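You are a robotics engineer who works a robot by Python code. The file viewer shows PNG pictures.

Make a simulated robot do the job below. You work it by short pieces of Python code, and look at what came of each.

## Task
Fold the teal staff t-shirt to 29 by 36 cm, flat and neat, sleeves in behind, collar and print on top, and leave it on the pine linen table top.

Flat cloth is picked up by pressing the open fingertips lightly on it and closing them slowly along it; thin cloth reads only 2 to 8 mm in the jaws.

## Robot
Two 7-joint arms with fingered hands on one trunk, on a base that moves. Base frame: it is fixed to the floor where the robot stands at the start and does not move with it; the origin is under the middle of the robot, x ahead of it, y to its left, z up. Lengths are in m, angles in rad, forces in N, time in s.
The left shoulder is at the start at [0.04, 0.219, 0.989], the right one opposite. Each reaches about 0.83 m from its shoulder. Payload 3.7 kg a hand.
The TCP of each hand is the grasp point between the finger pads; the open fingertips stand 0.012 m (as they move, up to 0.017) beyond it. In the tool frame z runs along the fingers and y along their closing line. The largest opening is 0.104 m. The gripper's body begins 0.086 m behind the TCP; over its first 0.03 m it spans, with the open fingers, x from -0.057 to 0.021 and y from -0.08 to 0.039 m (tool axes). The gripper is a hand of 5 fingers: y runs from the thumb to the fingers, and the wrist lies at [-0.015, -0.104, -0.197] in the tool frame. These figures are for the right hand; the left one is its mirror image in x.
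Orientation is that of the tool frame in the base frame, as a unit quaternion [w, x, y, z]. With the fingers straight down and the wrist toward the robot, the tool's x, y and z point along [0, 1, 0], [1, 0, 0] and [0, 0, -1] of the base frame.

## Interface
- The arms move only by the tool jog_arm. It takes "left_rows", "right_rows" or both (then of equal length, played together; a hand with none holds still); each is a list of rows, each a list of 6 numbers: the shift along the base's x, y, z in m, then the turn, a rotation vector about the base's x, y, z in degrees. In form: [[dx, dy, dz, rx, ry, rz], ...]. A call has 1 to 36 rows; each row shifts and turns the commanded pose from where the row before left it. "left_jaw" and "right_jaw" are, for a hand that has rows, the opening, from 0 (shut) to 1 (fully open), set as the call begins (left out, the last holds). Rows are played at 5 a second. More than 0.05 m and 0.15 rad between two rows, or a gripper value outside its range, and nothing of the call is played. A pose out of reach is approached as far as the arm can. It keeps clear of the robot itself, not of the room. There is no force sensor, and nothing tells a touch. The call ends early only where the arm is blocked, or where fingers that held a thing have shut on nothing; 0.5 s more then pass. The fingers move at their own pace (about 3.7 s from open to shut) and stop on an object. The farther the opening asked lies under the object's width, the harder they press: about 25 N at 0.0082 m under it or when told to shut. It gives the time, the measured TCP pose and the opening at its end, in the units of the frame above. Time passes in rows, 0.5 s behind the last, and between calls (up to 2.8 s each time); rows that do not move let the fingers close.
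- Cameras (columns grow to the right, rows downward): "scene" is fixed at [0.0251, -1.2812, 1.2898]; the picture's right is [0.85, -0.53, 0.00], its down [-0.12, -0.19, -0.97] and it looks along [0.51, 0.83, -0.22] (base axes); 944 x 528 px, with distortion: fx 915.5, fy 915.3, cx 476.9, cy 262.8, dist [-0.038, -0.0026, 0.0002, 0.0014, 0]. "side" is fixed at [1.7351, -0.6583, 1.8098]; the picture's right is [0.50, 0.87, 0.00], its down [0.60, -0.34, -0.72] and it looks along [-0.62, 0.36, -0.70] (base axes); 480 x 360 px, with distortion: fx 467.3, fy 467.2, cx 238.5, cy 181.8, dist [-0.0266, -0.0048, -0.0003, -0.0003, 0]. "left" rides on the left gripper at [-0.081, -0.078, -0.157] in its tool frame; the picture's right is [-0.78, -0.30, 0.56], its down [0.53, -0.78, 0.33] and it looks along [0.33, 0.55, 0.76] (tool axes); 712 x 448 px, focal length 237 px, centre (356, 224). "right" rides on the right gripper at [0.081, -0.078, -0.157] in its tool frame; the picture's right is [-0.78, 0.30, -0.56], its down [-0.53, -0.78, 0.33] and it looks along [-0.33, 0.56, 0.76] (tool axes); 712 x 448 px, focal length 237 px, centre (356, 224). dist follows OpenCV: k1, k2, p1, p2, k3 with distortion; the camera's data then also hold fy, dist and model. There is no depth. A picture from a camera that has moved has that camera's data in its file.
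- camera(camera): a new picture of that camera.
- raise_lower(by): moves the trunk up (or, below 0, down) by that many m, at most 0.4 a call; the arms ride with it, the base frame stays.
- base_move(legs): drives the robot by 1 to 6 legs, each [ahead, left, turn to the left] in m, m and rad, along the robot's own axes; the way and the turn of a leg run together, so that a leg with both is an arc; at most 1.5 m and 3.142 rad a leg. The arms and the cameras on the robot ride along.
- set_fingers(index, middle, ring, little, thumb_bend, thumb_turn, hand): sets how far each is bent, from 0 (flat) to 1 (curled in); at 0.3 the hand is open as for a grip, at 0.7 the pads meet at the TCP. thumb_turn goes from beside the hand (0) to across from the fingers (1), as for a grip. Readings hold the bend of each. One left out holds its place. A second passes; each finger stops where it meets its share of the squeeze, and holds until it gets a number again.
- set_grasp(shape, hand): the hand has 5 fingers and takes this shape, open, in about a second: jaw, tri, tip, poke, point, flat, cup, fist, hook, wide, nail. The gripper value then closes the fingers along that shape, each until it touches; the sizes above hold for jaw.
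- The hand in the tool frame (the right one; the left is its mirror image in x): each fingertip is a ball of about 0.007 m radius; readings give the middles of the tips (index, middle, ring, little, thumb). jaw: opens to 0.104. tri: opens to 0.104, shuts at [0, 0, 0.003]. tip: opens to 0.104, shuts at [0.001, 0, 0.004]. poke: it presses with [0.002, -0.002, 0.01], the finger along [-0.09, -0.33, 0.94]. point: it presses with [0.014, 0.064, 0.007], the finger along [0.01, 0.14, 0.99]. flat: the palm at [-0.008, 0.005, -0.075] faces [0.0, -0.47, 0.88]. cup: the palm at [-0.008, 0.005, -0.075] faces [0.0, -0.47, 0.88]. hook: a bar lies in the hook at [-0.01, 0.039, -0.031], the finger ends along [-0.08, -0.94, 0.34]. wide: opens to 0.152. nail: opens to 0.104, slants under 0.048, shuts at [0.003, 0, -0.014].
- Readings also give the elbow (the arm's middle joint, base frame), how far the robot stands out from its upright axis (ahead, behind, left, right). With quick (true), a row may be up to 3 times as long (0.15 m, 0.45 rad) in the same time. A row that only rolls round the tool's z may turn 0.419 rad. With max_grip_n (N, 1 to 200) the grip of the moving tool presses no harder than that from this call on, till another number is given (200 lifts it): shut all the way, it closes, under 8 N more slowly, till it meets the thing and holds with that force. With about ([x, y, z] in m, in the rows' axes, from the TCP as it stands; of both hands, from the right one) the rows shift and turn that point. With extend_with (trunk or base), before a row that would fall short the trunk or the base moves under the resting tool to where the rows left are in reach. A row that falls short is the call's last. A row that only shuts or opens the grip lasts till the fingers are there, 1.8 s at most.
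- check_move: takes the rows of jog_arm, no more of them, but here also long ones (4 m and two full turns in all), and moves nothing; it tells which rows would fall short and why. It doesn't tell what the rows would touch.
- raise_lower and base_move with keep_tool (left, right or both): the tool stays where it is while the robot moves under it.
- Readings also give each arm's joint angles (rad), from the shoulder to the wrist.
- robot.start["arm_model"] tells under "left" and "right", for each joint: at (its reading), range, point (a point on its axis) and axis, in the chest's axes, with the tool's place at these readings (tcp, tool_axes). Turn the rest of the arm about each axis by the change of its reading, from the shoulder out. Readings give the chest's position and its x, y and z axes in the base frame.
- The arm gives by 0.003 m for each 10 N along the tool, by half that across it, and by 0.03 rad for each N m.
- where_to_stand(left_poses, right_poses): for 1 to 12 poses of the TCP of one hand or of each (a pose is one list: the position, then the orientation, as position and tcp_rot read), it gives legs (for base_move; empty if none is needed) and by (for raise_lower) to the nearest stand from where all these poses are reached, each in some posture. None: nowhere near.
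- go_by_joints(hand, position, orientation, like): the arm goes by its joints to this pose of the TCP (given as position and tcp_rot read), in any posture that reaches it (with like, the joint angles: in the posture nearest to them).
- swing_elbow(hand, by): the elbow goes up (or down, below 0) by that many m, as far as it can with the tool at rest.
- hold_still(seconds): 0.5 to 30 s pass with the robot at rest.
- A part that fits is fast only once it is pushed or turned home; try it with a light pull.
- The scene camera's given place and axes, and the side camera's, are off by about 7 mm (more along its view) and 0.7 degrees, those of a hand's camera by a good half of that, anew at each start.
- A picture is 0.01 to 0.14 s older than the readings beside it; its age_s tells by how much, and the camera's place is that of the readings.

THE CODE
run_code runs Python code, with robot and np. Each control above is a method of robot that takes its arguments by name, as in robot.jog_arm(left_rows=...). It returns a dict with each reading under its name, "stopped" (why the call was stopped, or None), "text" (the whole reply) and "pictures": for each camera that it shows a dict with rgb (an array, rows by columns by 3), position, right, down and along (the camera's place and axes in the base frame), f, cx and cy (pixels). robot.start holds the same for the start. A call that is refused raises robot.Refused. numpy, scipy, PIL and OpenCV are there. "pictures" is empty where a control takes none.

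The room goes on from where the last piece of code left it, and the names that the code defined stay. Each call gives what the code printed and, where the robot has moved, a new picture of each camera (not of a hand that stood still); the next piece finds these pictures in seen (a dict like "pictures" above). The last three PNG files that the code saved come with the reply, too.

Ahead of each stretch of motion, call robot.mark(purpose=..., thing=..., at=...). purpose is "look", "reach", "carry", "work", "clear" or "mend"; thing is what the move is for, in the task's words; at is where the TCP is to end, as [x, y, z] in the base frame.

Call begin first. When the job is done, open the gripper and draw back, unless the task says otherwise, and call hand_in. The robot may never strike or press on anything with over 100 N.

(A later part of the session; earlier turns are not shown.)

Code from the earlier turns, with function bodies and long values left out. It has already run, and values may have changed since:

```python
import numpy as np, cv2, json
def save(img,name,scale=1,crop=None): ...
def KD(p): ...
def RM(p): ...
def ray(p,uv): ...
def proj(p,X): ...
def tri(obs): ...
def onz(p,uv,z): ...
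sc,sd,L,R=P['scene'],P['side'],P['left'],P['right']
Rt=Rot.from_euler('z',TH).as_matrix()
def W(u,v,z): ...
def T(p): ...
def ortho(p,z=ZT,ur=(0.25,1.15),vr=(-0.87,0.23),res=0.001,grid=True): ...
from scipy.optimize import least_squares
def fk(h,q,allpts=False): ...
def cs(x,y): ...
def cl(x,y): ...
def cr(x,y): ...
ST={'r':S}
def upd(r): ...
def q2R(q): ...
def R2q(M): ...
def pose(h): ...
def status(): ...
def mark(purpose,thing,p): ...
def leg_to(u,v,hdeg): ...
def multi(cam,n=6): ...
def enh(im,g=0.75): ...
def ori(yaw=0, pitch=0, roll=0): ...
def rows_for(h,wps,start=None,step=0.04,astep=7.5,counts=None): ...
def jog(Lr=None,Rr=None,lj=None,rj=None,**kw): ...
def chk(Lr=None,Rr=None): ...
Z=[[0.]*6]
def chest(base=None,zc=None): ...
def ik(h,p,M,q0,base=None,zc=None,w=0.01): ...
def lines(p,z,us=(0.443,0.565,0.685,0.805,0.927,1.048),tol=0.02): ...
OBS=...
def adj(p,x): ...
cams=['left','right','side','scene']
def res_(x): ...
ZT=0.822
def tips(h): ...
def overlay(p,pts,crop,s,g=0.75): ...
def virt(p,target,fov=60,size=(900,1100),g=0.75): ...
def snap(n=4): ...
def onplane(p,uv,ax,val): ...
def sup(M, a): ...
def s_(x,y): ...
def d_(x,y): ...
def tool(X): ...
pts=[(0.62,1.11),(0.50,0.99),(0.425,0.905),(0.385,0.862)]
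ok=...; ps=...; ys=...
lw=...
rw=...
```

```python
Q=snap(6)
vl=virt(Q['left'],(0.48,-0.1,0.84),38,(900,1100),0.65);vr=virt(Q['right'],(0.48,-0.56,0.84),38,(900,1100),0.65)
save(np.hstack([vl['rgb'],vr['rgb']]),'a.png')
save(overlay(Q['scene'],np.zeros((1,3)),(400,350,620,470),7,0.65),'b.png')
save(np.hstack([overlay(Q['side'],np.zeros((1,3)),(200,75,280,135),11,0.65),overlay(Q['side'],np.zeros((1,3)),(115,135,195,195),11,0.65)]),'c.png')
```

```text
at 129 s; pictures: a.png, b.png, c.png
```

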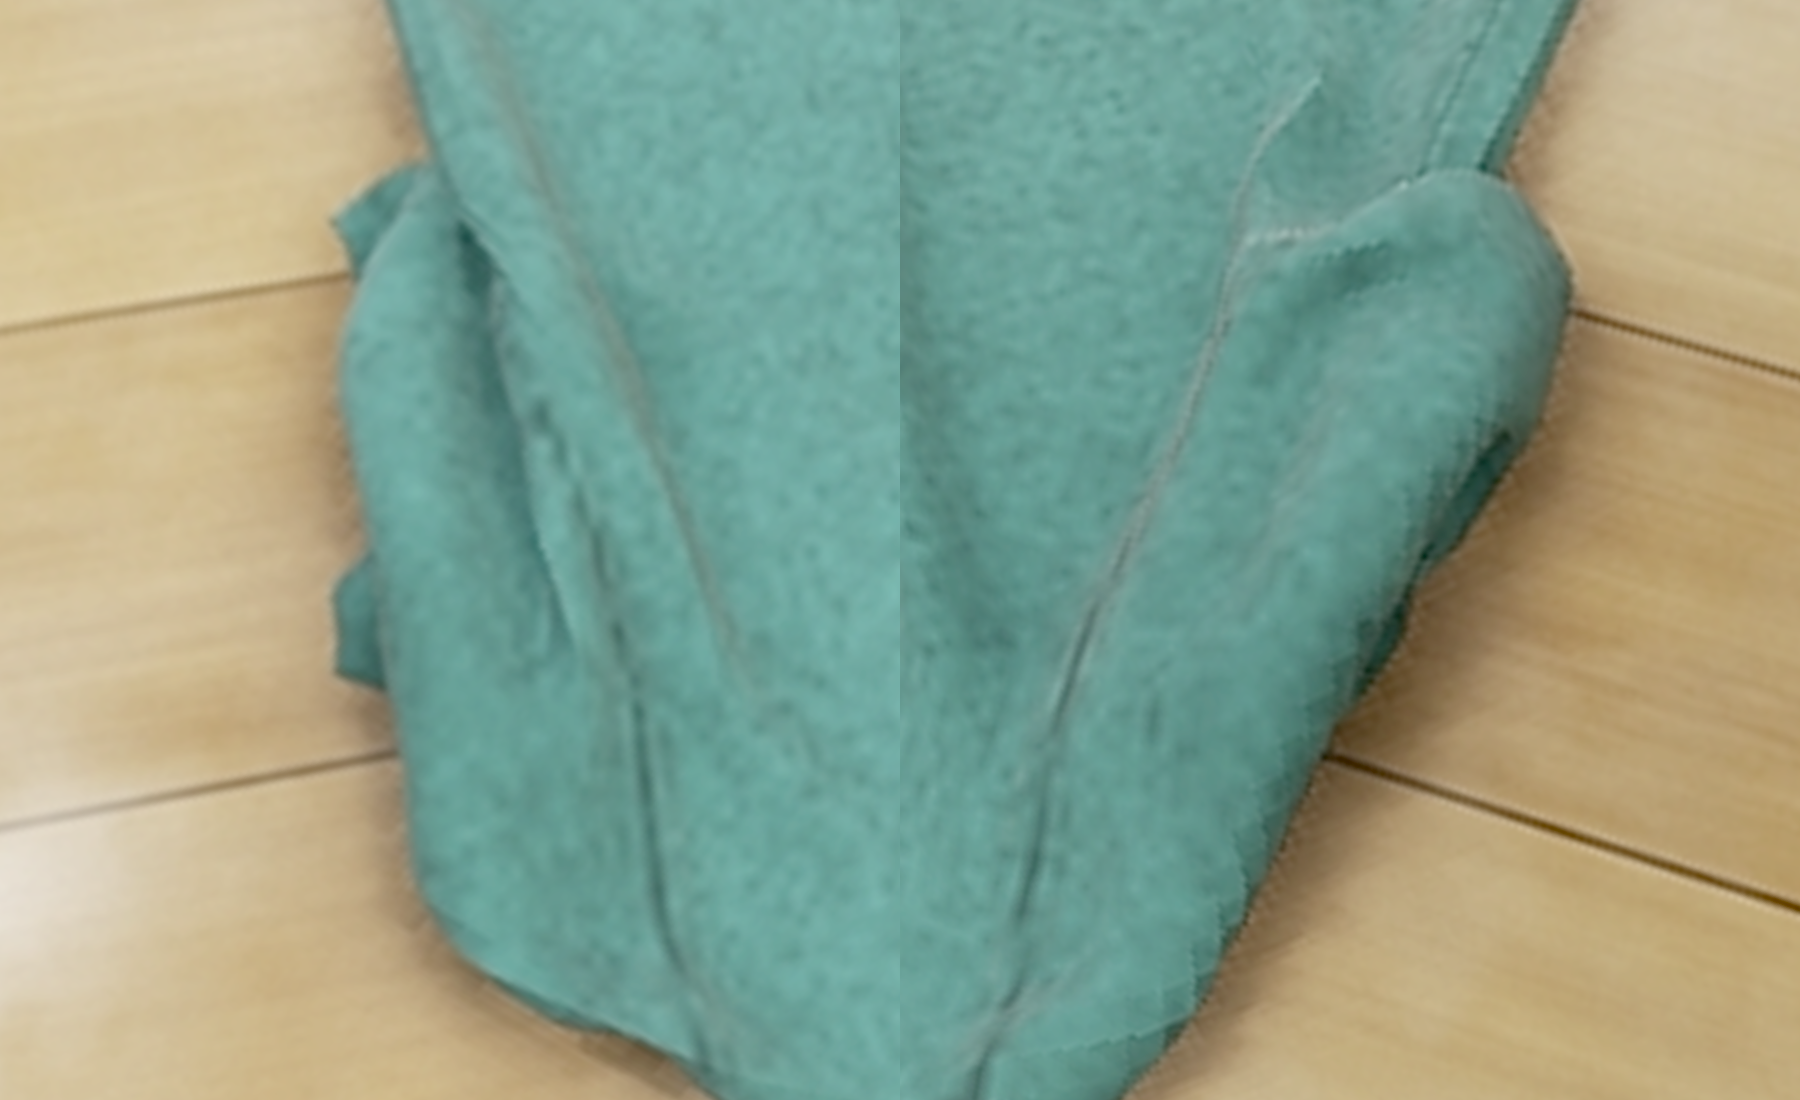

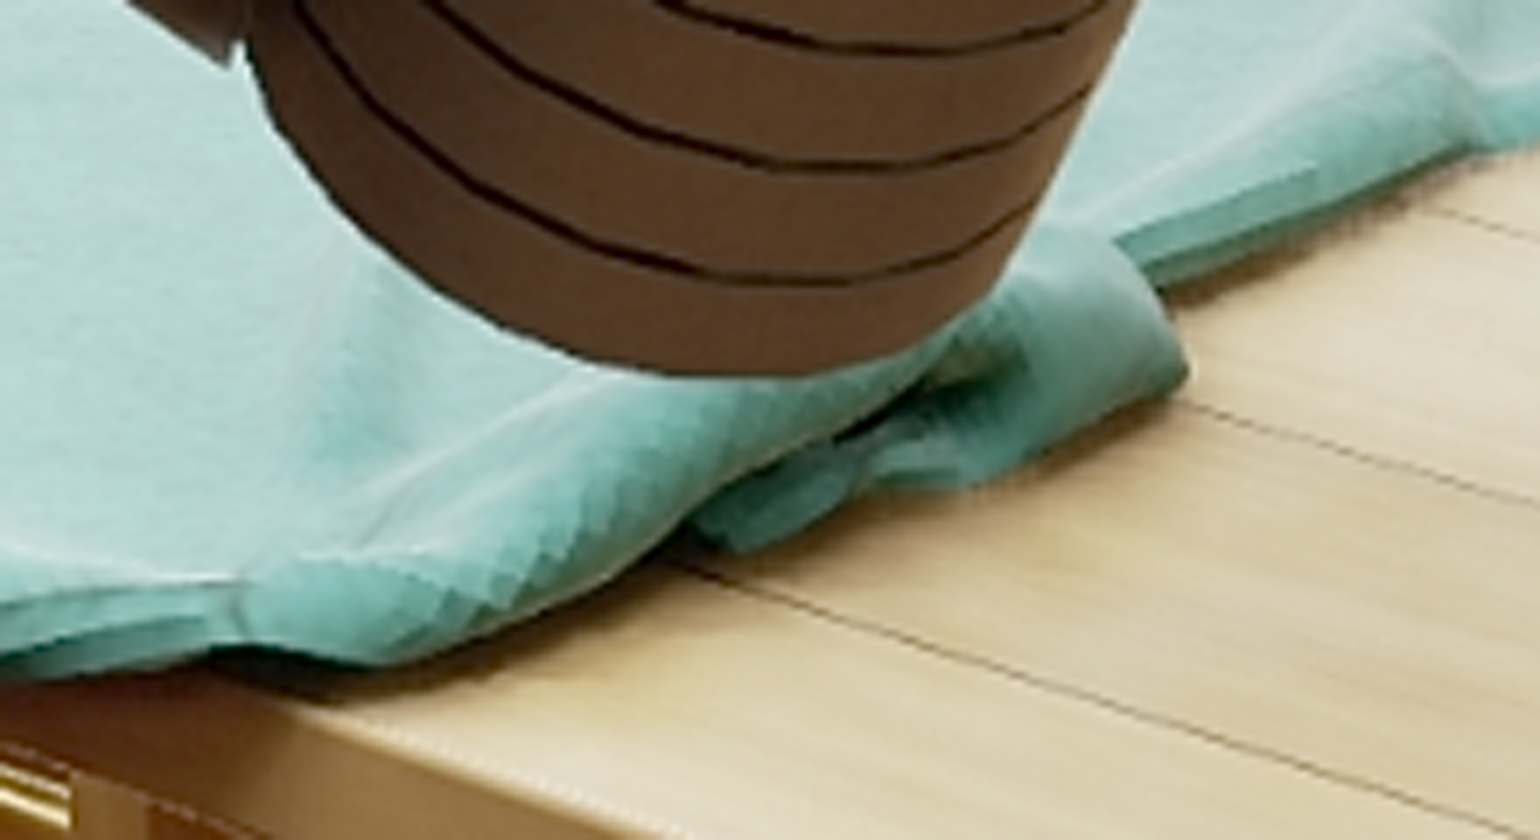

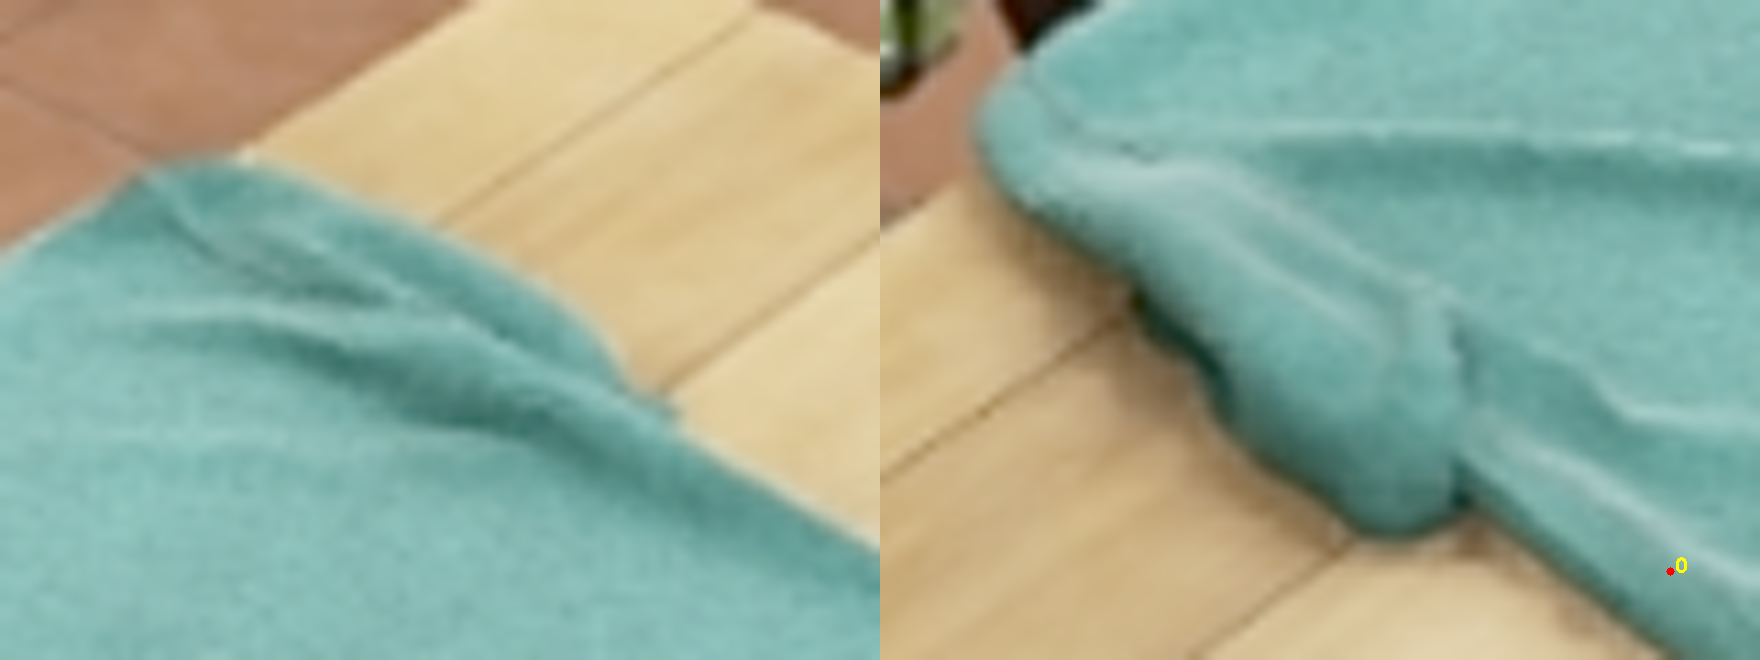

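```python
QA=Q;RA=ST['r']
print(RA['left_fingertips'],RA['right_fingertips'])
save(np.hstack([overlay(Q['left'],tips('left'),(280,180,400,350),6,0.55),overlay(Q['right'],tips('right'),(305,180,425,350),6,0.55)]),'a.png')
print(proj(Q['left'],tips('left')),proj(Q['right'],tips('right')))
tp=np.vstack([tips('left'),tips('right')])
save(np.hstack([overlay(Q['side'],tp,(230,15,290,70),10,0.6),overlay(Q['side'],tp,(85,100,145,155),10,0.6),overlay(Q['scene'],tp,(565,262,625,317),10,0.6)]),'b.png')
print(proj(Q['side'],tp).round(1),proj(Q['scene'],tp).round(1))
save(np.hstack([cv2.resize(enh(Q['left']['rgb'])[150:448,230:430],None,fx=3.5,fy=3.5,interpolation=cv2.INTER_CUBIC),cv2.resize(enh(Q['right']['rgb'])[150:448,270:470],None,fx=3.5,fy=3.5,interpolation=cv2.INTER_CUBIC)]),'c.png')
```

```text
[[-0.0063, 0.0385, 0.0035], [0.0112, 0.0383, 0.0043], [0.0273, 0.0375, 0.0003], [0.0431, 0.041, -0.0121], [-0.0002, -0.0402, 0.0033]] [[0.006, 0.038, 0.0041], [-0.0101, 0.0382, 0.004], [-0.0273, 0.0381, 0.0006], [-0.0432, 0.0405, -0.0126], [-0.0003, -0.039, 0.003]]
[[353.13813584 227.58596841]
 [339.02398227 238.10004501]
 [323.57255724 246.48357576]
 [301.26852079 248.45559024]
 [378.02033247 318.2211528 ]] [[358.48183935 227.82478406]
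 [372.17562818 236.90201448]
 [388.30888905 245.46426401]
 [411.09177695 248.23637144]
 [335.14667068 316.08209291]]
[[255.7  53.1]
 [259.7  51.9]
 [263.2  49.5]
 [267.5  45.5]
 [244.2  43.8]
 [119.7 135.8]
 [116.3 139.1]
 [112.3 141.7]
 [108.6 141.5]
 [ 96.  129.5]] [[249.1 240.7]
 [244.6 239.6]
 [240.1 235.7]
 [237.9 226.6]
 [200.2 246.1]
 [570.8 303.9]
 [583.8 305.2]
 [597.8 304. ]
 [611.7 294.1]
 [555.3 320.3]]
at 129 s; pictures: a.png, b.png, c.png
```

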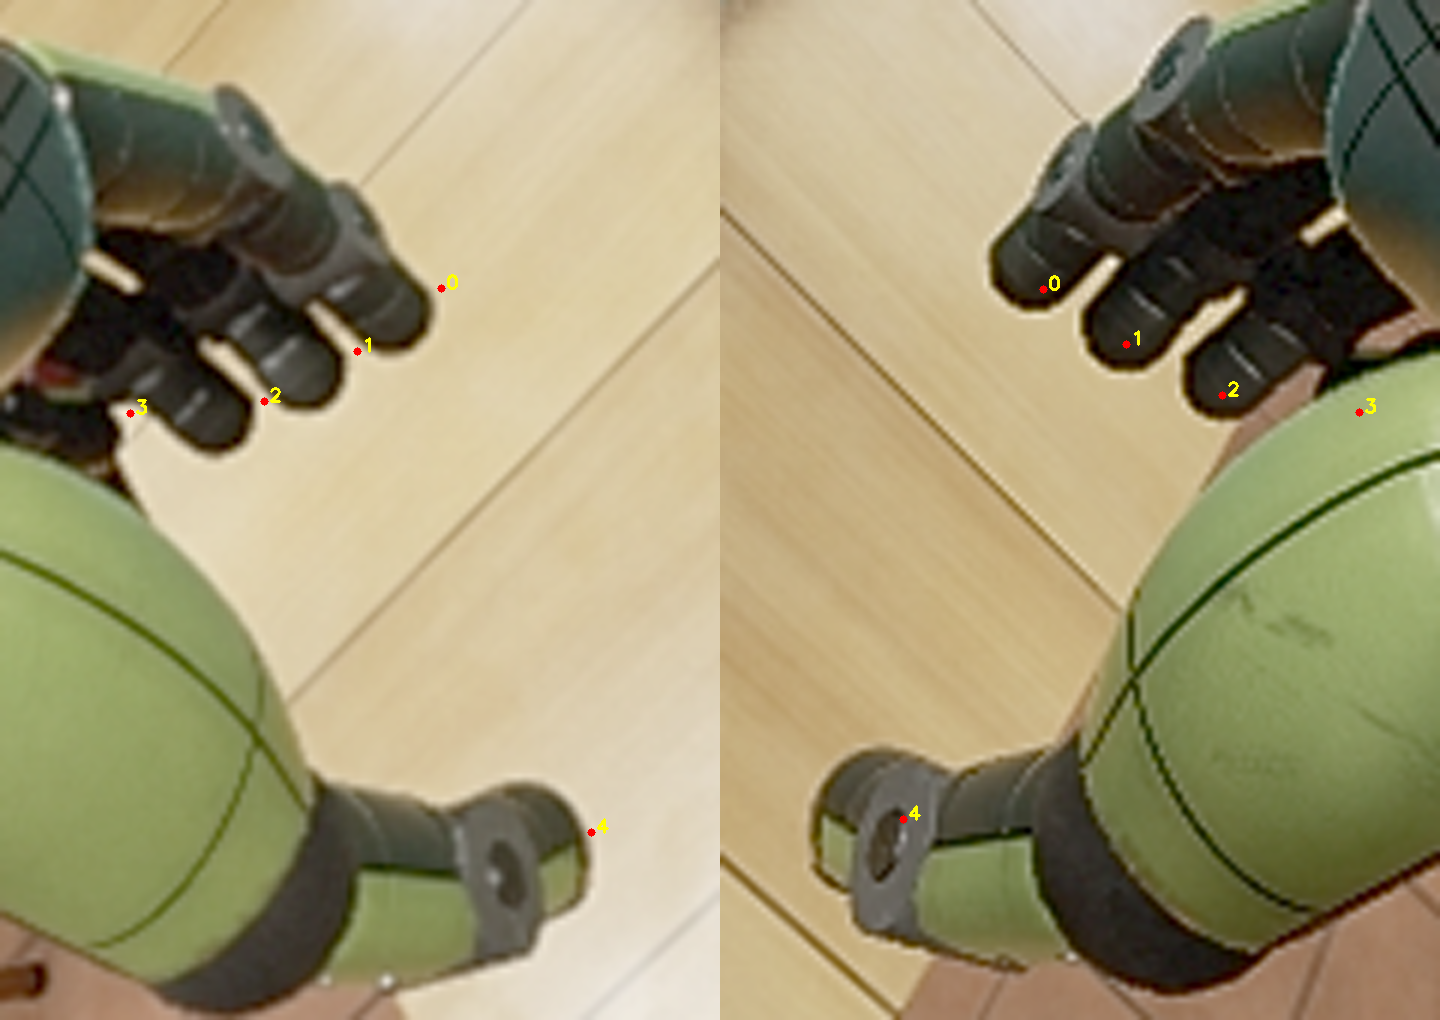

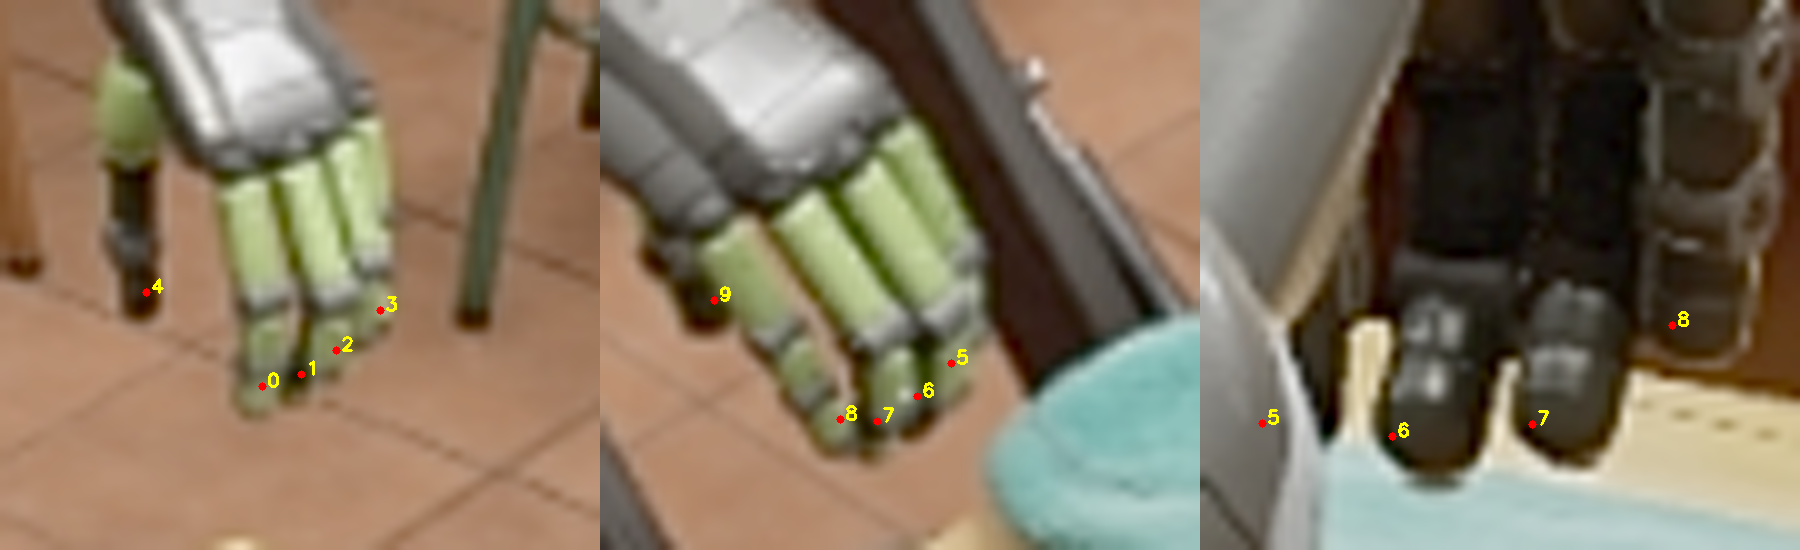

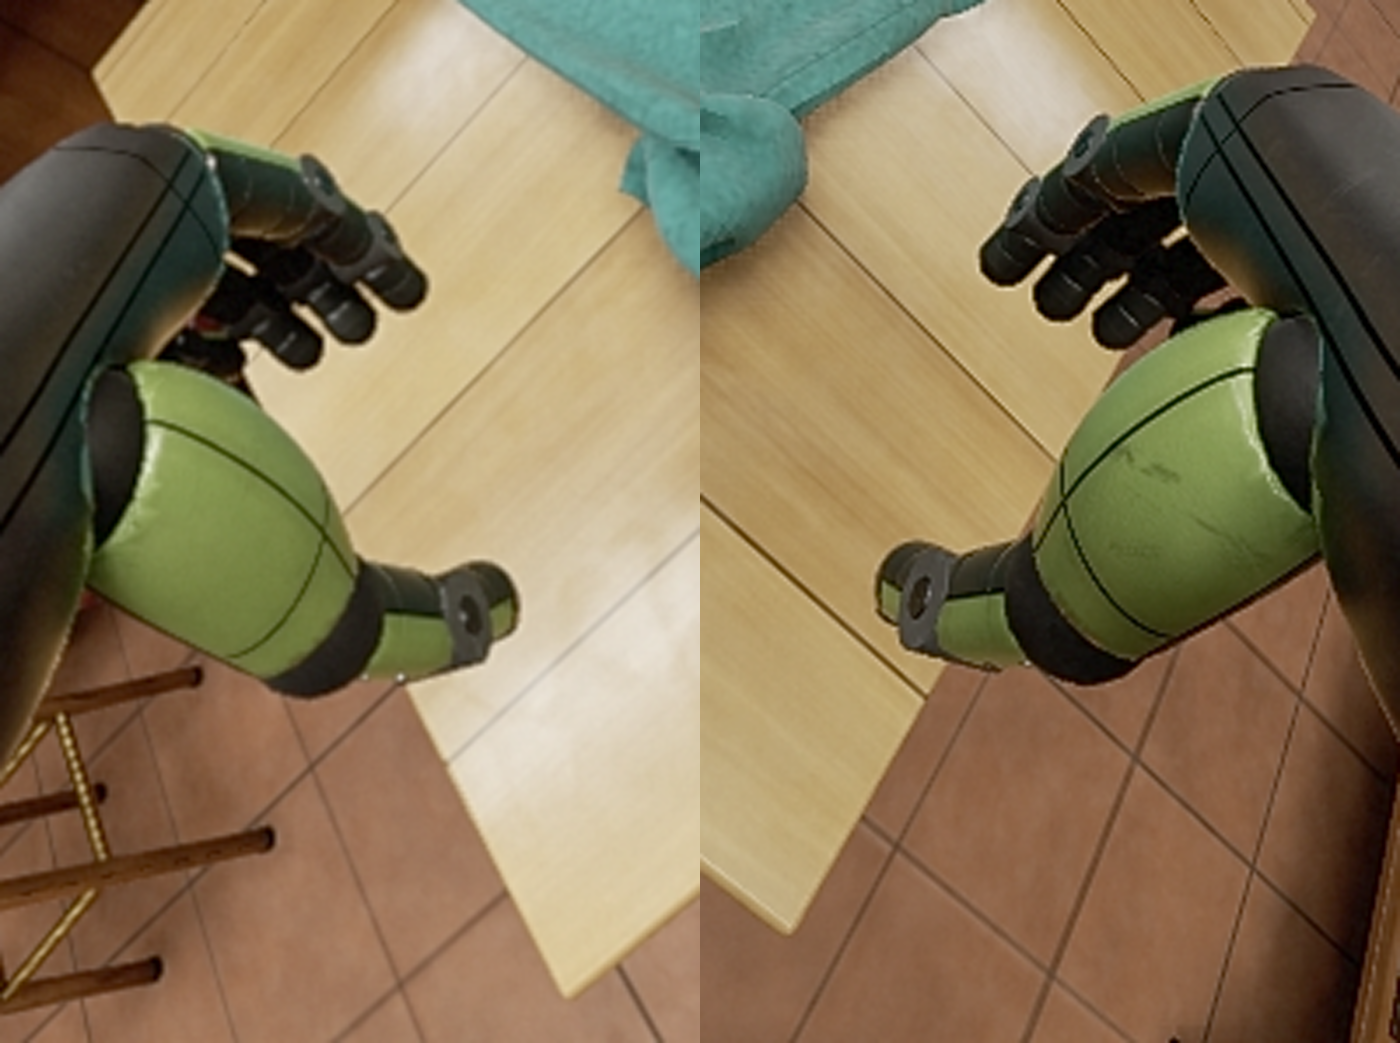

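```python
US=(0.439,0.559,0.679,0.799,0.919,1.039)
OBS2=OBS+[('left',QA['left'],lines(QA['left'],ZT,US)),('right',QA['right'],lines(QA['right'],ZT,US))]
print([len(o[2]) for o in OBS2])
tl,tr=tips('left'),tips('right')
def c_(x,y,x0,y0,s): return np.array([x0+x/s-.5,y0+y/s-.5])
FT=[('left',QA['left'],tl[i],c_(x,y,280,180,6),0.8) for i,(x,y) in zip((0,1,2,4),[(388,308),(300,367),(210,412),(530,845)])]
FT+=[('right',QA['right'],tr[i],c_(x,y,305,180,6),0.8) for i,(x,y) in zip((0,1,2,4),[(313,267),(406,327),(507,375),(155,812)])]
FT+=[('side',QA['side'],tl[4],c_(141,302,230,15,10),1.2),('side',QA['side'],tl[0],c_(256,398,230,15,10),1.2),('side',QA['side'],tr[4],c_(106,312,85,100,10),1.2),('side',QA['side'],tr[3],c_(236,432,85,100,10),1.2)]
FT+=[('scene',QA['scene'],tr[1],c_(236,435,565,262,10),2.5),('scene',QA['scene'],tr[2],c_(370,415,565,262,10),2.5)]
CO=[('left',QA['left'],(0,0),c_(568,994,230,150,3.5)),('left',QA['left'],(1,0),c_(92,72,230,150,3.5)),('right',QA['right'],(0,1),c_(90,930,270,150,3.5)),('right',QA['right'],(1,1),c_(613,17,270,150,3.5)),
 ('side',sd,(0,0),c_(762,207,0,0,3)),('side',sd,(0,1),c_(208,555,0,0,3)),('side',sd,(1,1),c_(745,966,0,0,3)),
 ('scene',sc,(0,0),c_(262,679,0,0,2)),('scene',sc,(1,0),c_(833,524,0,0,2)),('scene',sc,(1,1),c_(1648,683,0,0,2)),('scene',sc,(0,1),c_(1214,1020,0,0,2))]
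handpics=[id(o[1]) for o in OBS2 if o[0] in('left','right')]
def cam_(x,nm,p):
    q=adj(p,x[8+6*cams.index(nm):14+6*cams.index(nm)]);return q
def camw(x,nm,p):
    q=cam_(x,nm,p)
    if id(p) in handpics:
        k=32+6*handpics.index(id(p));q=adj(q,x[k:k+6])
    return q
def res2(x):
    z,u0,du,sl,un,uf,vl_,vr_=x[:8];rr=[]
    for nm,p,ls in OBS2:
        q=camw(x,nm,p);K,D=KD(q);uv=np.array([l[1] for l in ls]);ks=np.array([l[0] for l in ls])
        xy=cv2.undistortPoints(uv[:,None,:].astype(float),K,D)[:,0];d=np.c_[xy,np.ones(len(xy))]@RM(q);o=q['position']
        X=(o+d*((z-o[2])/d[:,2])[:,None])@Rt;rr+=list((X[:,0]-u0-du*ks-sl*(X[:,1]+0.33))/0.002)
    for nm,p,X,uv,sg in FT: rr+=list((proj(cam_(x,nm,p),X)[0]-uv)/sg)
    for nm,p,(i,j),uv in CO:
        u=(un,uf)[i];v=(vl_,vr_)[j];X=W(u+sl*(v+0.33),v-sl*(u-0.7),z);rr+=list((proj(camw(x,nm,p),X)[0]-uv)/1.0)
    sg=np.r_[[0.005]*3,[0.004]*3,[0.005]*3,[0.004]*3,[0.008]*3,[0.006]*3,[0.008]*3,[0.006]*3,np.tile([0.003]*3+[0.002]*3,len(handpics))]
    return np.r_[rr,x[8:]/sg]
s=least_squares(res2,np.r_[ZT,0.439,0.12,0,0.358,1.063,0.12,-0.776,np.zeros(24+6*len(handpics))],loss='soft_l1')
print(s.x[:8].round(4));print(s.x[8:32].reshape(4,6).round(4));print(s.x[32:].reshape(-1,6).round(4));print(np.sqrt(np.diag(np.linalg.inv(s.jac.T@s.jac)))[:8].round(4),s.cost)
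CAL={nm:s.x[8+6*i:14+6*i] for i,nm in enumerate(cams)}
```

```text
[97, 120, 70, 74, 38, 173, 146, 63, 22]
[ 0.8213  0.4394  0.1198 -0.0053  0.3555  1.0583  0.1235 -0.7704]
[[-0.0065 -0.0112 -0.0038  0.0059 -0.0012 -0.0031]
 [-0.0009  0.0053 -0.0028  0.0026  0.0038  0.0087]
 [-0.0012  0.0009  0.003   0.004  -0.0026  0.0027]
 [ 0.0093  0.001   0.0042 -0.0026 -0.0055  0.0079]]
[[-0.0003 -0.0005 -0.0012  0.0006  0.0007 -0.0017]
 [-0.0016  0.0005 -0.0015  0.0003  0.     -0.0005]
 [ 0.0001  0.0001 -0.001  -0.0001  0.0002 -0.0007]
 [-0.0012  0.0004 -0.0003  0.0004 -0.0006  0.0001]
 [ 0.0004 -0.001  -0.0015  0.0008 -0.0007  0.0012]
 [-0.001  -0.0001  0.0009 -0.001  -0.0003 -0.0008]
 [ 0.0022  0.0002  0.0013 -0.0001  0.0017  0.0008]]
[0.0016 0.0011 0.0004 0.0024 0.0014 0.0029 0.0027 0.0019] 34.72570167943915
at 129 s; pictures: none, as the robot has not moved
```

```python
ZT=0.821
def snap(n=3,which=('scene','side','left','right')): return {k:adj(multi(k,n),CAL[k]) for k in which}
Q={k:adj(QA[k],CAL[k]) for k in QA}
save(np.hstack([ortho(Q['left'],ZT+0.006,(0.32,0.64),(-0.24,0.0),0.0003),ortho(Q['right'],ZT+0.006,(0.32,0.64),(-0.68,-0.44),0.0003)]),'a.png')
for x,y in [(735,552),(690,525),(830,515),(960,490),(1060,445),(1190,375)]: print(T(onz(Q['scene'],c_(x,y,400,350,7),ZT+0.003)))
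save(ortho(Q['side'],ZT+0.006),'b.png')
```

```text
[ 0.4472 -0.5721  0.824 ]
[ 0.4517 -0.5587  0.824 ]
[ 0.4713 -0.5757  0.824 ]
[ 0.4954 -0.5876  0.824 ]
[ 0.5244 -0.5903  0.824 ]
[ 0.5686 -0.5906  0.824 ]
at 129 s; pictures: a.png, b.png
```

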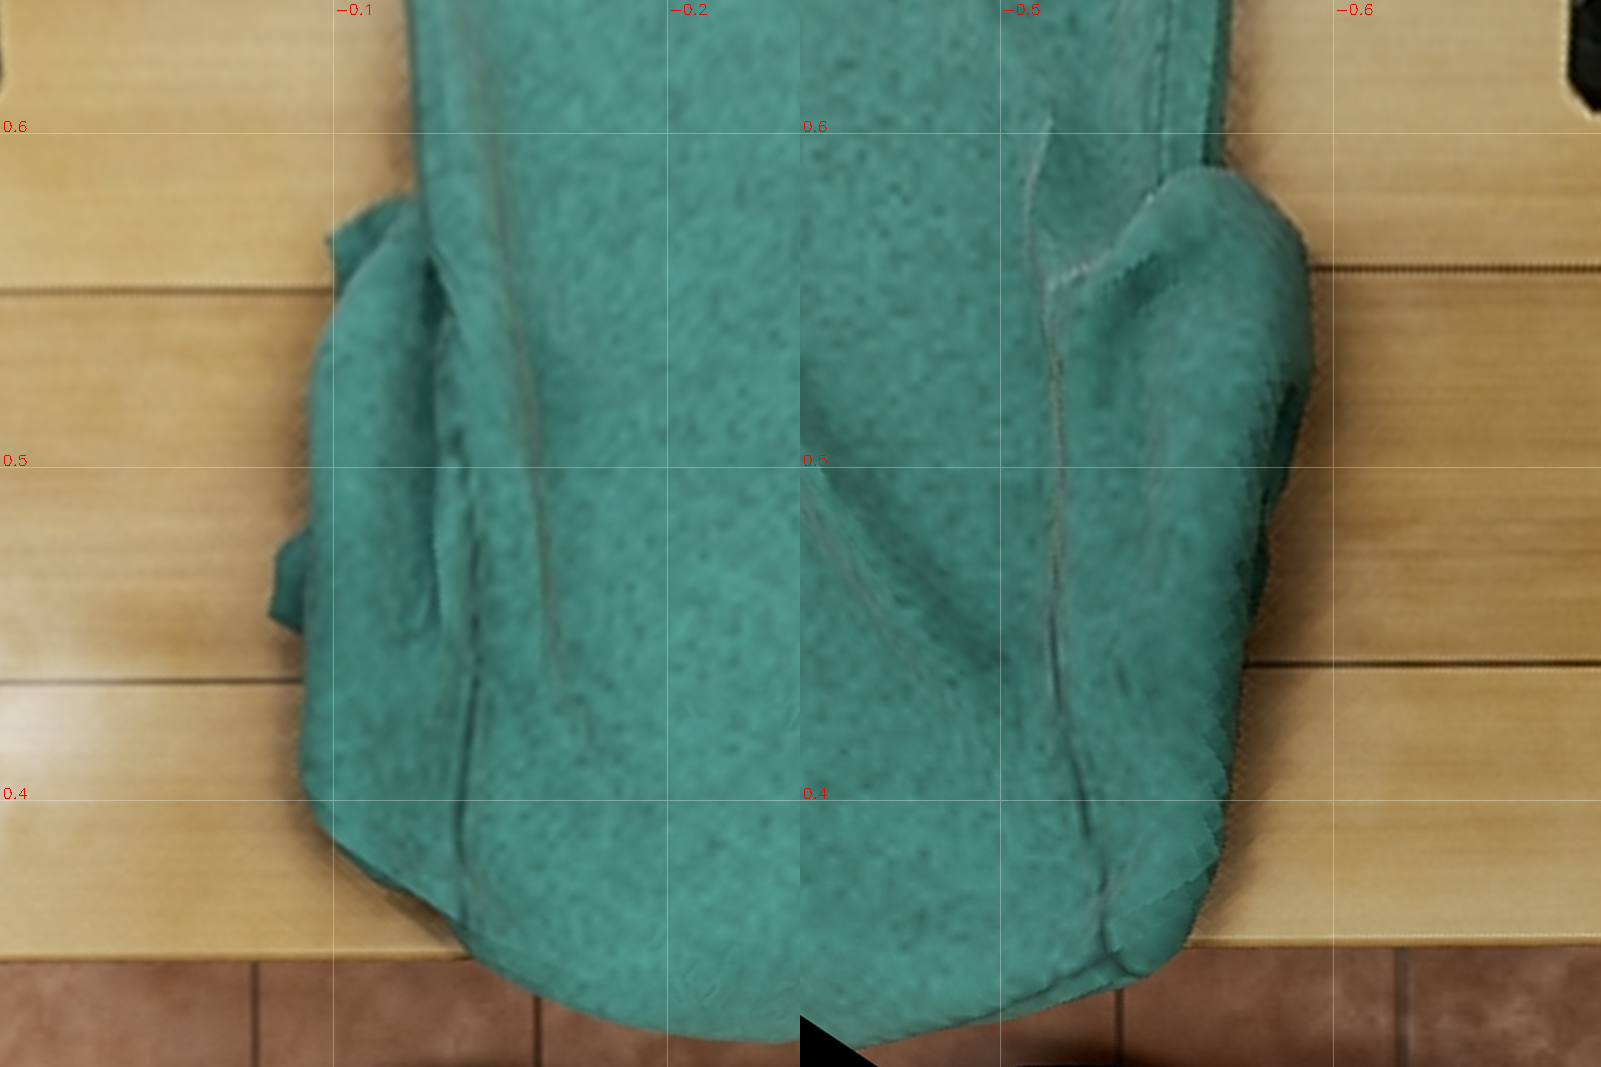

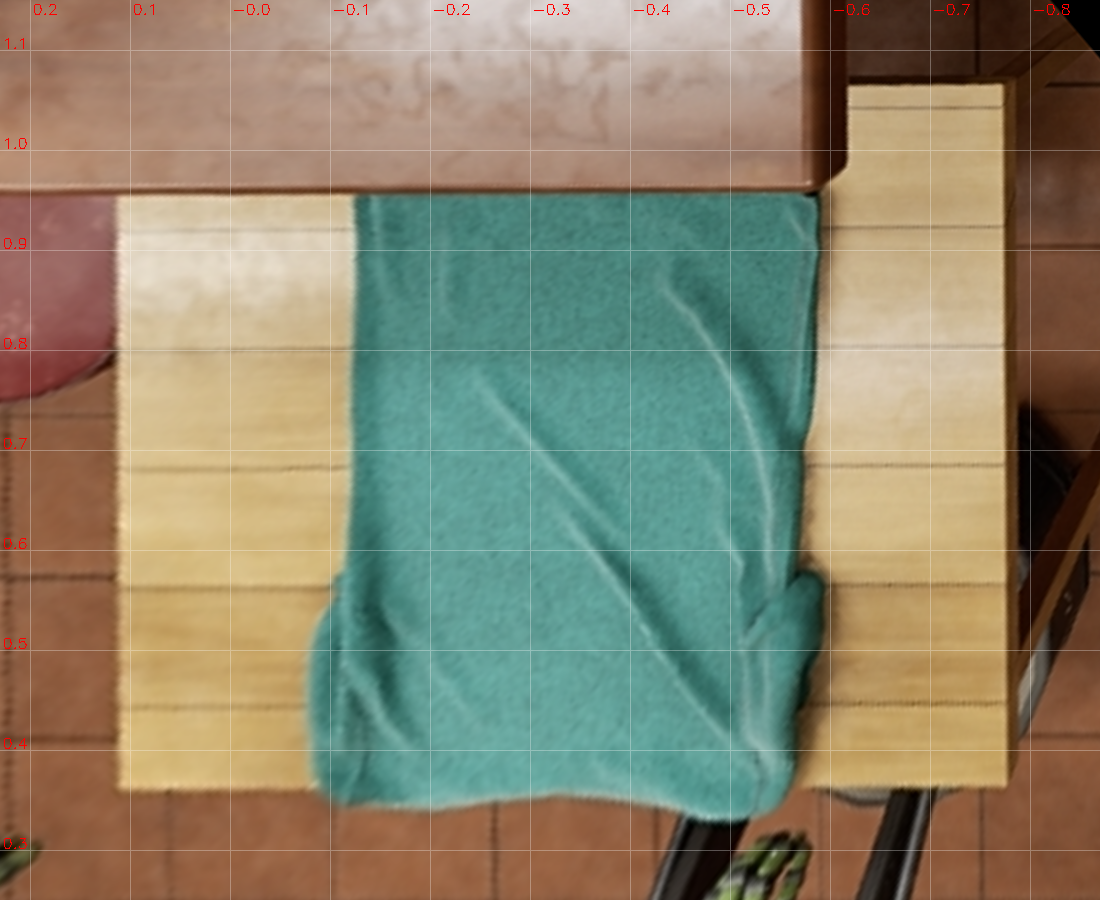

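```python
ML,MR=ori(0,0,-5),ori(5,0,5)
lw=rows_for('left',[((0.472,-0.062,0.87),ML),((0.472,-0.068,0.845),None),((0.472,-0.104,0.843),None)],counts=[4,1,2])
rw=rows_for('right',[((0.47,-0.602,0.87),MR),((0.47,-0.596,0.845),None),((0.47,-0.558,0.843),None)],counts=[4,1,2])
if chk(lw,rw):
    mark('reach','sleeves of the t-shirt',(0.47,-0.558,0.834))
    r=jog(lw,rw,lj=0.45,rj=0.45);status()
    Q=snap(3)
    vl=virt(Q['left'],(0.47,-0.1,0.83),50,(900,900),0.6);vr=virt(Q['right'],(0.47,-0.56,0.83),50,(900,900),0.6)
    save(np.hstack([vl['rgb'],vr['rgb']]),'a.png')
    save(overlay(Q['scene'],tips('right'),(400,350,620,470),7,0.65),'b.png')
```

```text
7 rows: every row is in reach
left [ 0.471 -0.105  0.843] z [-0.   -0.08 -1.  ] y [ 1.  0. -0.] w 0.0466 q [1.216, 0.958, -1.71, 1.845, 0.604, -0.862, 1.318] elb [0.19 0.14 1.15]
right [ 0.47  -0.558  0.844] z [-0.01  0.09 -1.  ] y [1.   0.09 0.  ] w 0.0464 q [0.361, 0.702, -0.506, 1.848, -2.59, 1.178, -2.59] elb [ 0.12 -0.75  0.99]
t 131.2 base [-0.0308 -0.3325] 0.5 chest [-0.0277 -0.3312  1.2173] [-0.455, 0.016]
at 131 s; pictures: scene, right, left, side, a.png, b.png
```

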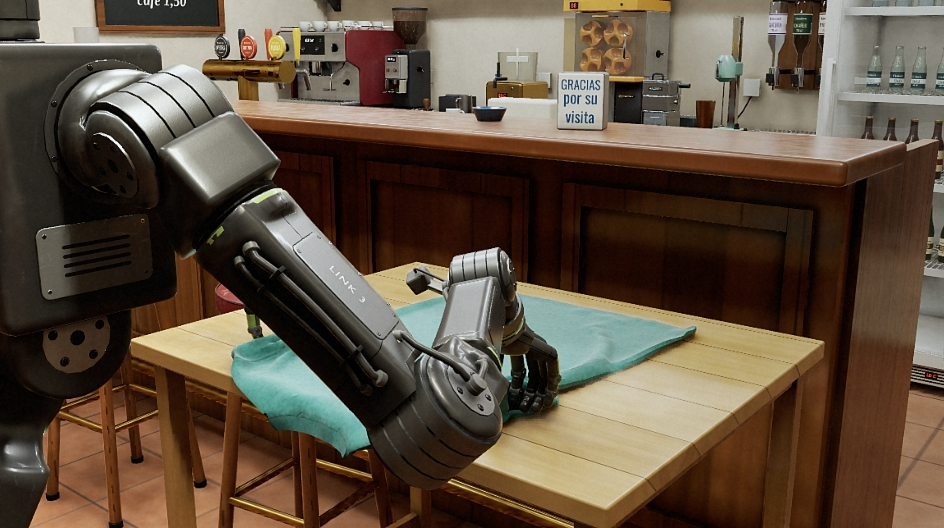

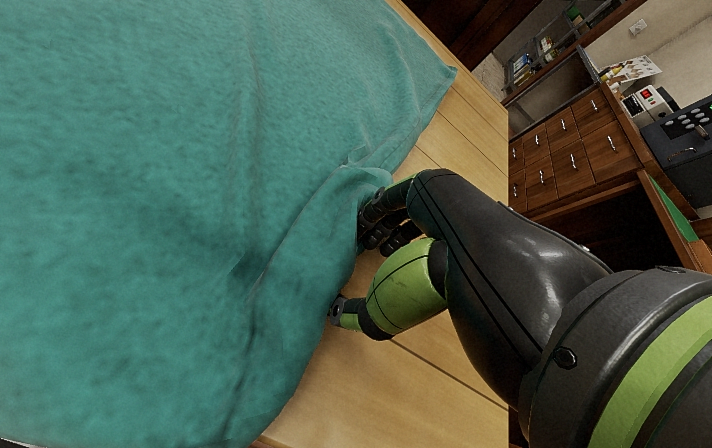

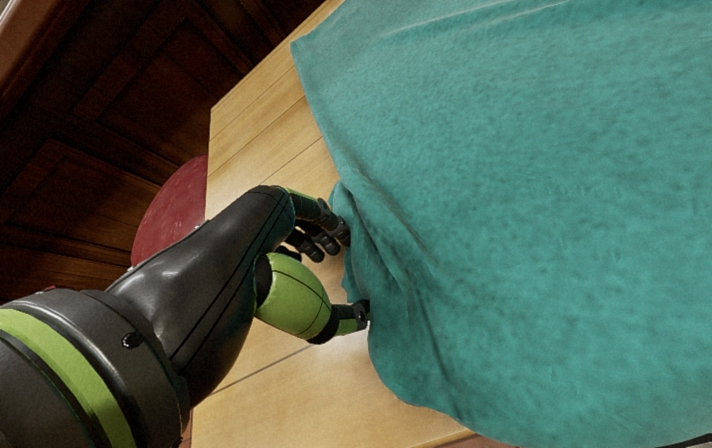

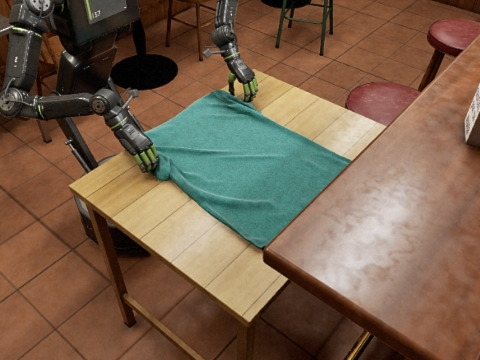

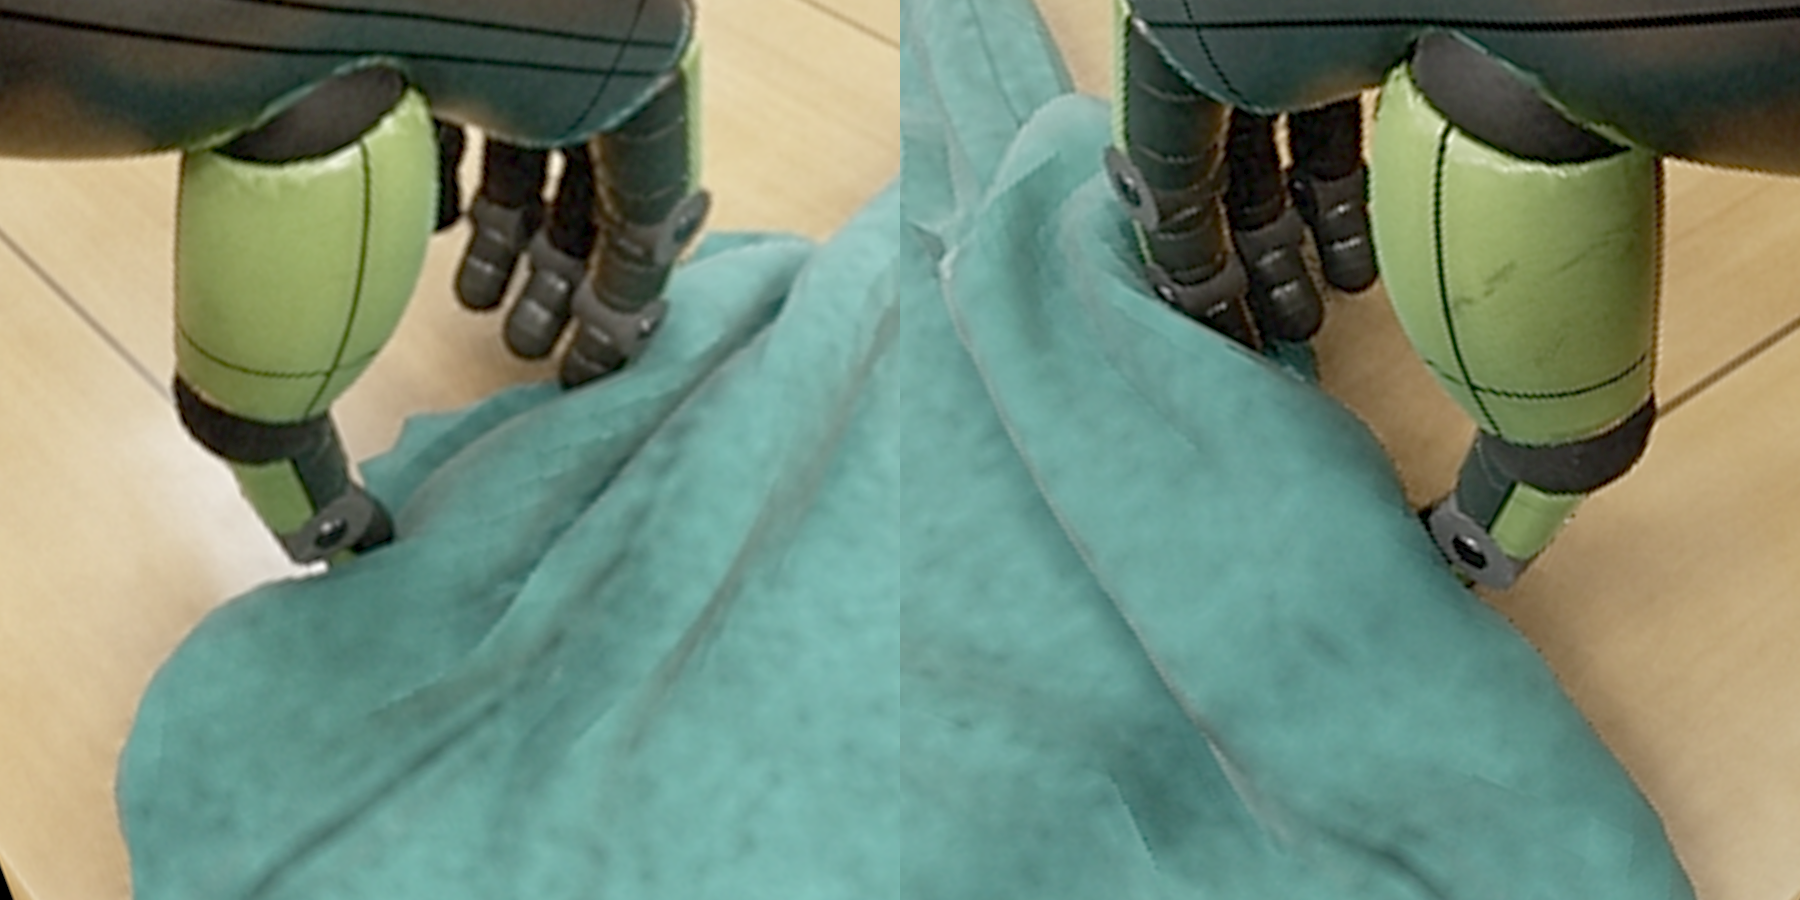

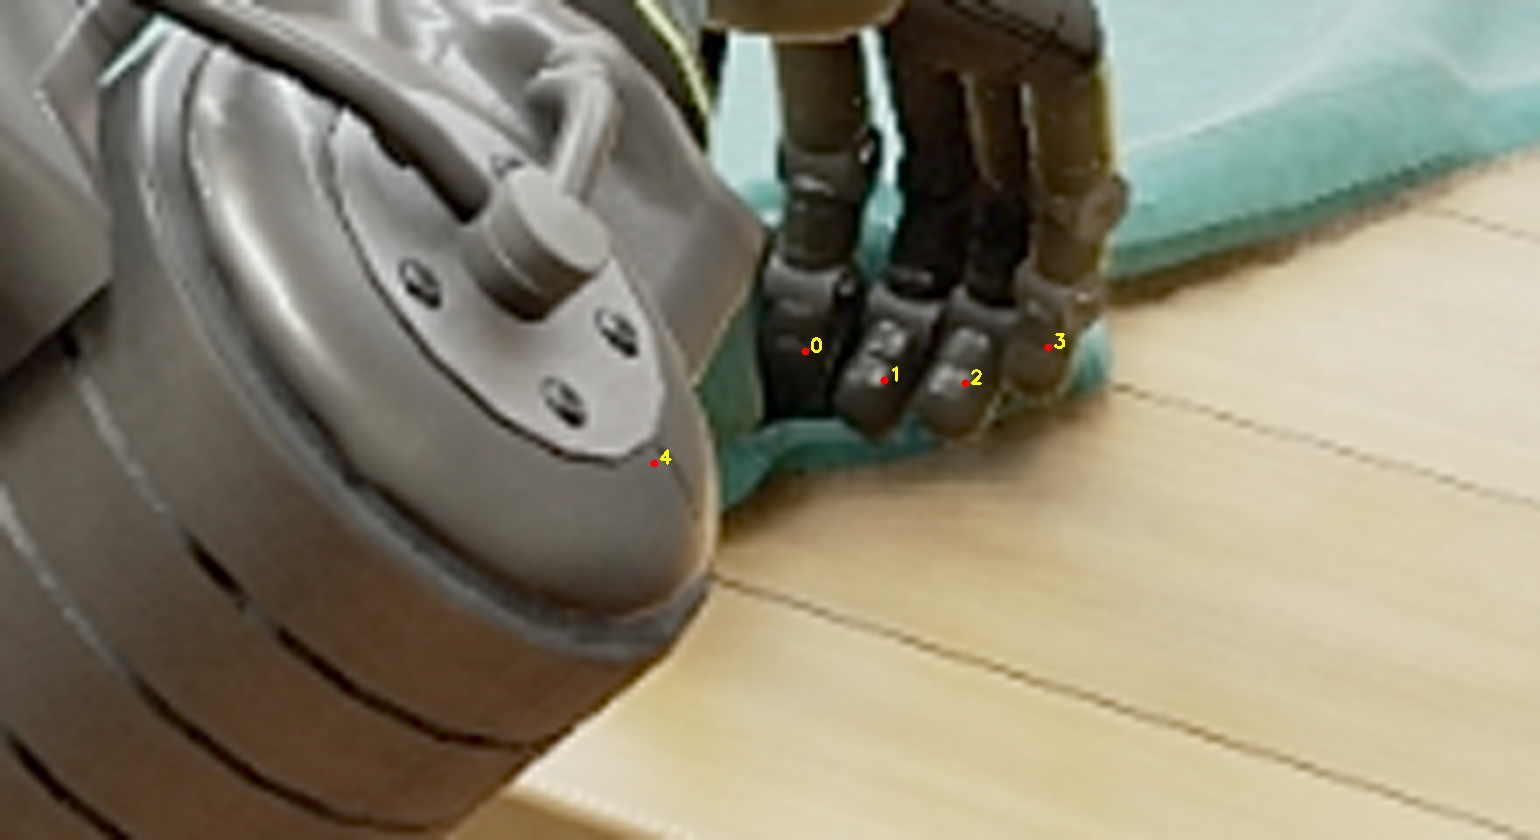

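```python
lw=rows_for('left',[((0.472,-0.110,0.841),None),((0.472,-0.110,0.833),None)],counts=[1,1])
rw=rows_for('right',[((0.472,-0.555,0.842),None),((0.472,-0.555,0.833),None)],counts=[1,1])
r=jog(lw,rw);status();print(r['left_fingertips'],r['right_fingertips'])
r=jog(Z*2,Z*2,lj=0,rj=0);status();print(r['left_fingertips'],r['right_fingertips'])
Q=snap(3)
vl=virt(Q['left'],(0.47,-0.1,0.83),50,(900,900),0.6);vr=virt(Q['right'],(0.47,-0.56,0.83),50,(900,900),0.6)
save(np.hstack([vl['rgb'],vr['rgb']]),'a.png')
save(overlay(Q['scene'],tips('right'),(400,350,620,470),7,0.65),'b.png')
```

```text
left [ 0.472 -0.11   0.833] z [-0.   -0.08 -1.  ] y [ 1.  0. -0.] w 0.0468 q [1.196, 0.935, -1.71, 1.822, 0.579, -0.857, 1.335] elb [0.2  0.13 1.14]
right [ 0.473 -0.556  0.838] z [ 0.    0.09 -1.  ] y [1.   0.09 0.01] w 0.0464 q [0.375, 0.709, -0.543, 1.827, -2.602, 1.138, -2.569] elb [ 0.12 -0.75  0.99]
t 132.0 base [-0.0308 -0.3325] 0.5 chest [-0.029  -0.331   1.2171] [-0.455, 0.016]
[[-0.0068, 0.03, 0.0044], [0.0119, 0.0302, 0.004], [0.0273, 0.0303, -0.0002], [0.042, 0.0327, -0.0118], [-0.0002, -0.0312, 0.0027]] [[0.0056, 0.0301, 0.0039], [-0.0111, 0.0285, 0.0036], [-0.0281, 0.0311, -0.0001], [-0.0429, 0.0335, -0.0114], [0.0001, -0.0311, 0.003]]
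left [ 0.472 -0.11   0.834] z [-0.   -0.08 -1.  ] y [ 1.  0. -0.] w 0.0 q [1.196, 0.935, -1.71, 1.822, 0.579, -0.857, 1.335] elb [0.2  0.13 1.14]
right [ 0.473 -0.555  0.838] z [ 0.    0.09 -1.  ] y [1.   0.09 0.01] w 0.0 q [0.377, 0.709, -0.543, 1.826, -2.597, 1.14, -2.569] elb [ 0.12 -0.75  0.99]
t 135.2 base [-0.0309 -0.3325] 0.5 chest [-0.029  -0.3309  1.2171] [-0.455, 0.016]
[[-0.0064, 0.0037, 0.0042], [0.0075, 0.001, 0.0041], [0.0279, -0.0001, 0.0009], [0.0429, 0.003, -0.012], [-0.0014, -0.0114, 0.004]] [[0.0076, 0.0051, 0.0051], [-0.0101, 0.0005, 0.0022], [-0.0284, -0.0004, 0.0009], [-0.0426, 0.0016, -0.012], [-0.0021, -0.0065, 0.0026]]
at 135 s; pictures: scene, right, left, side, a.png, b.png
```

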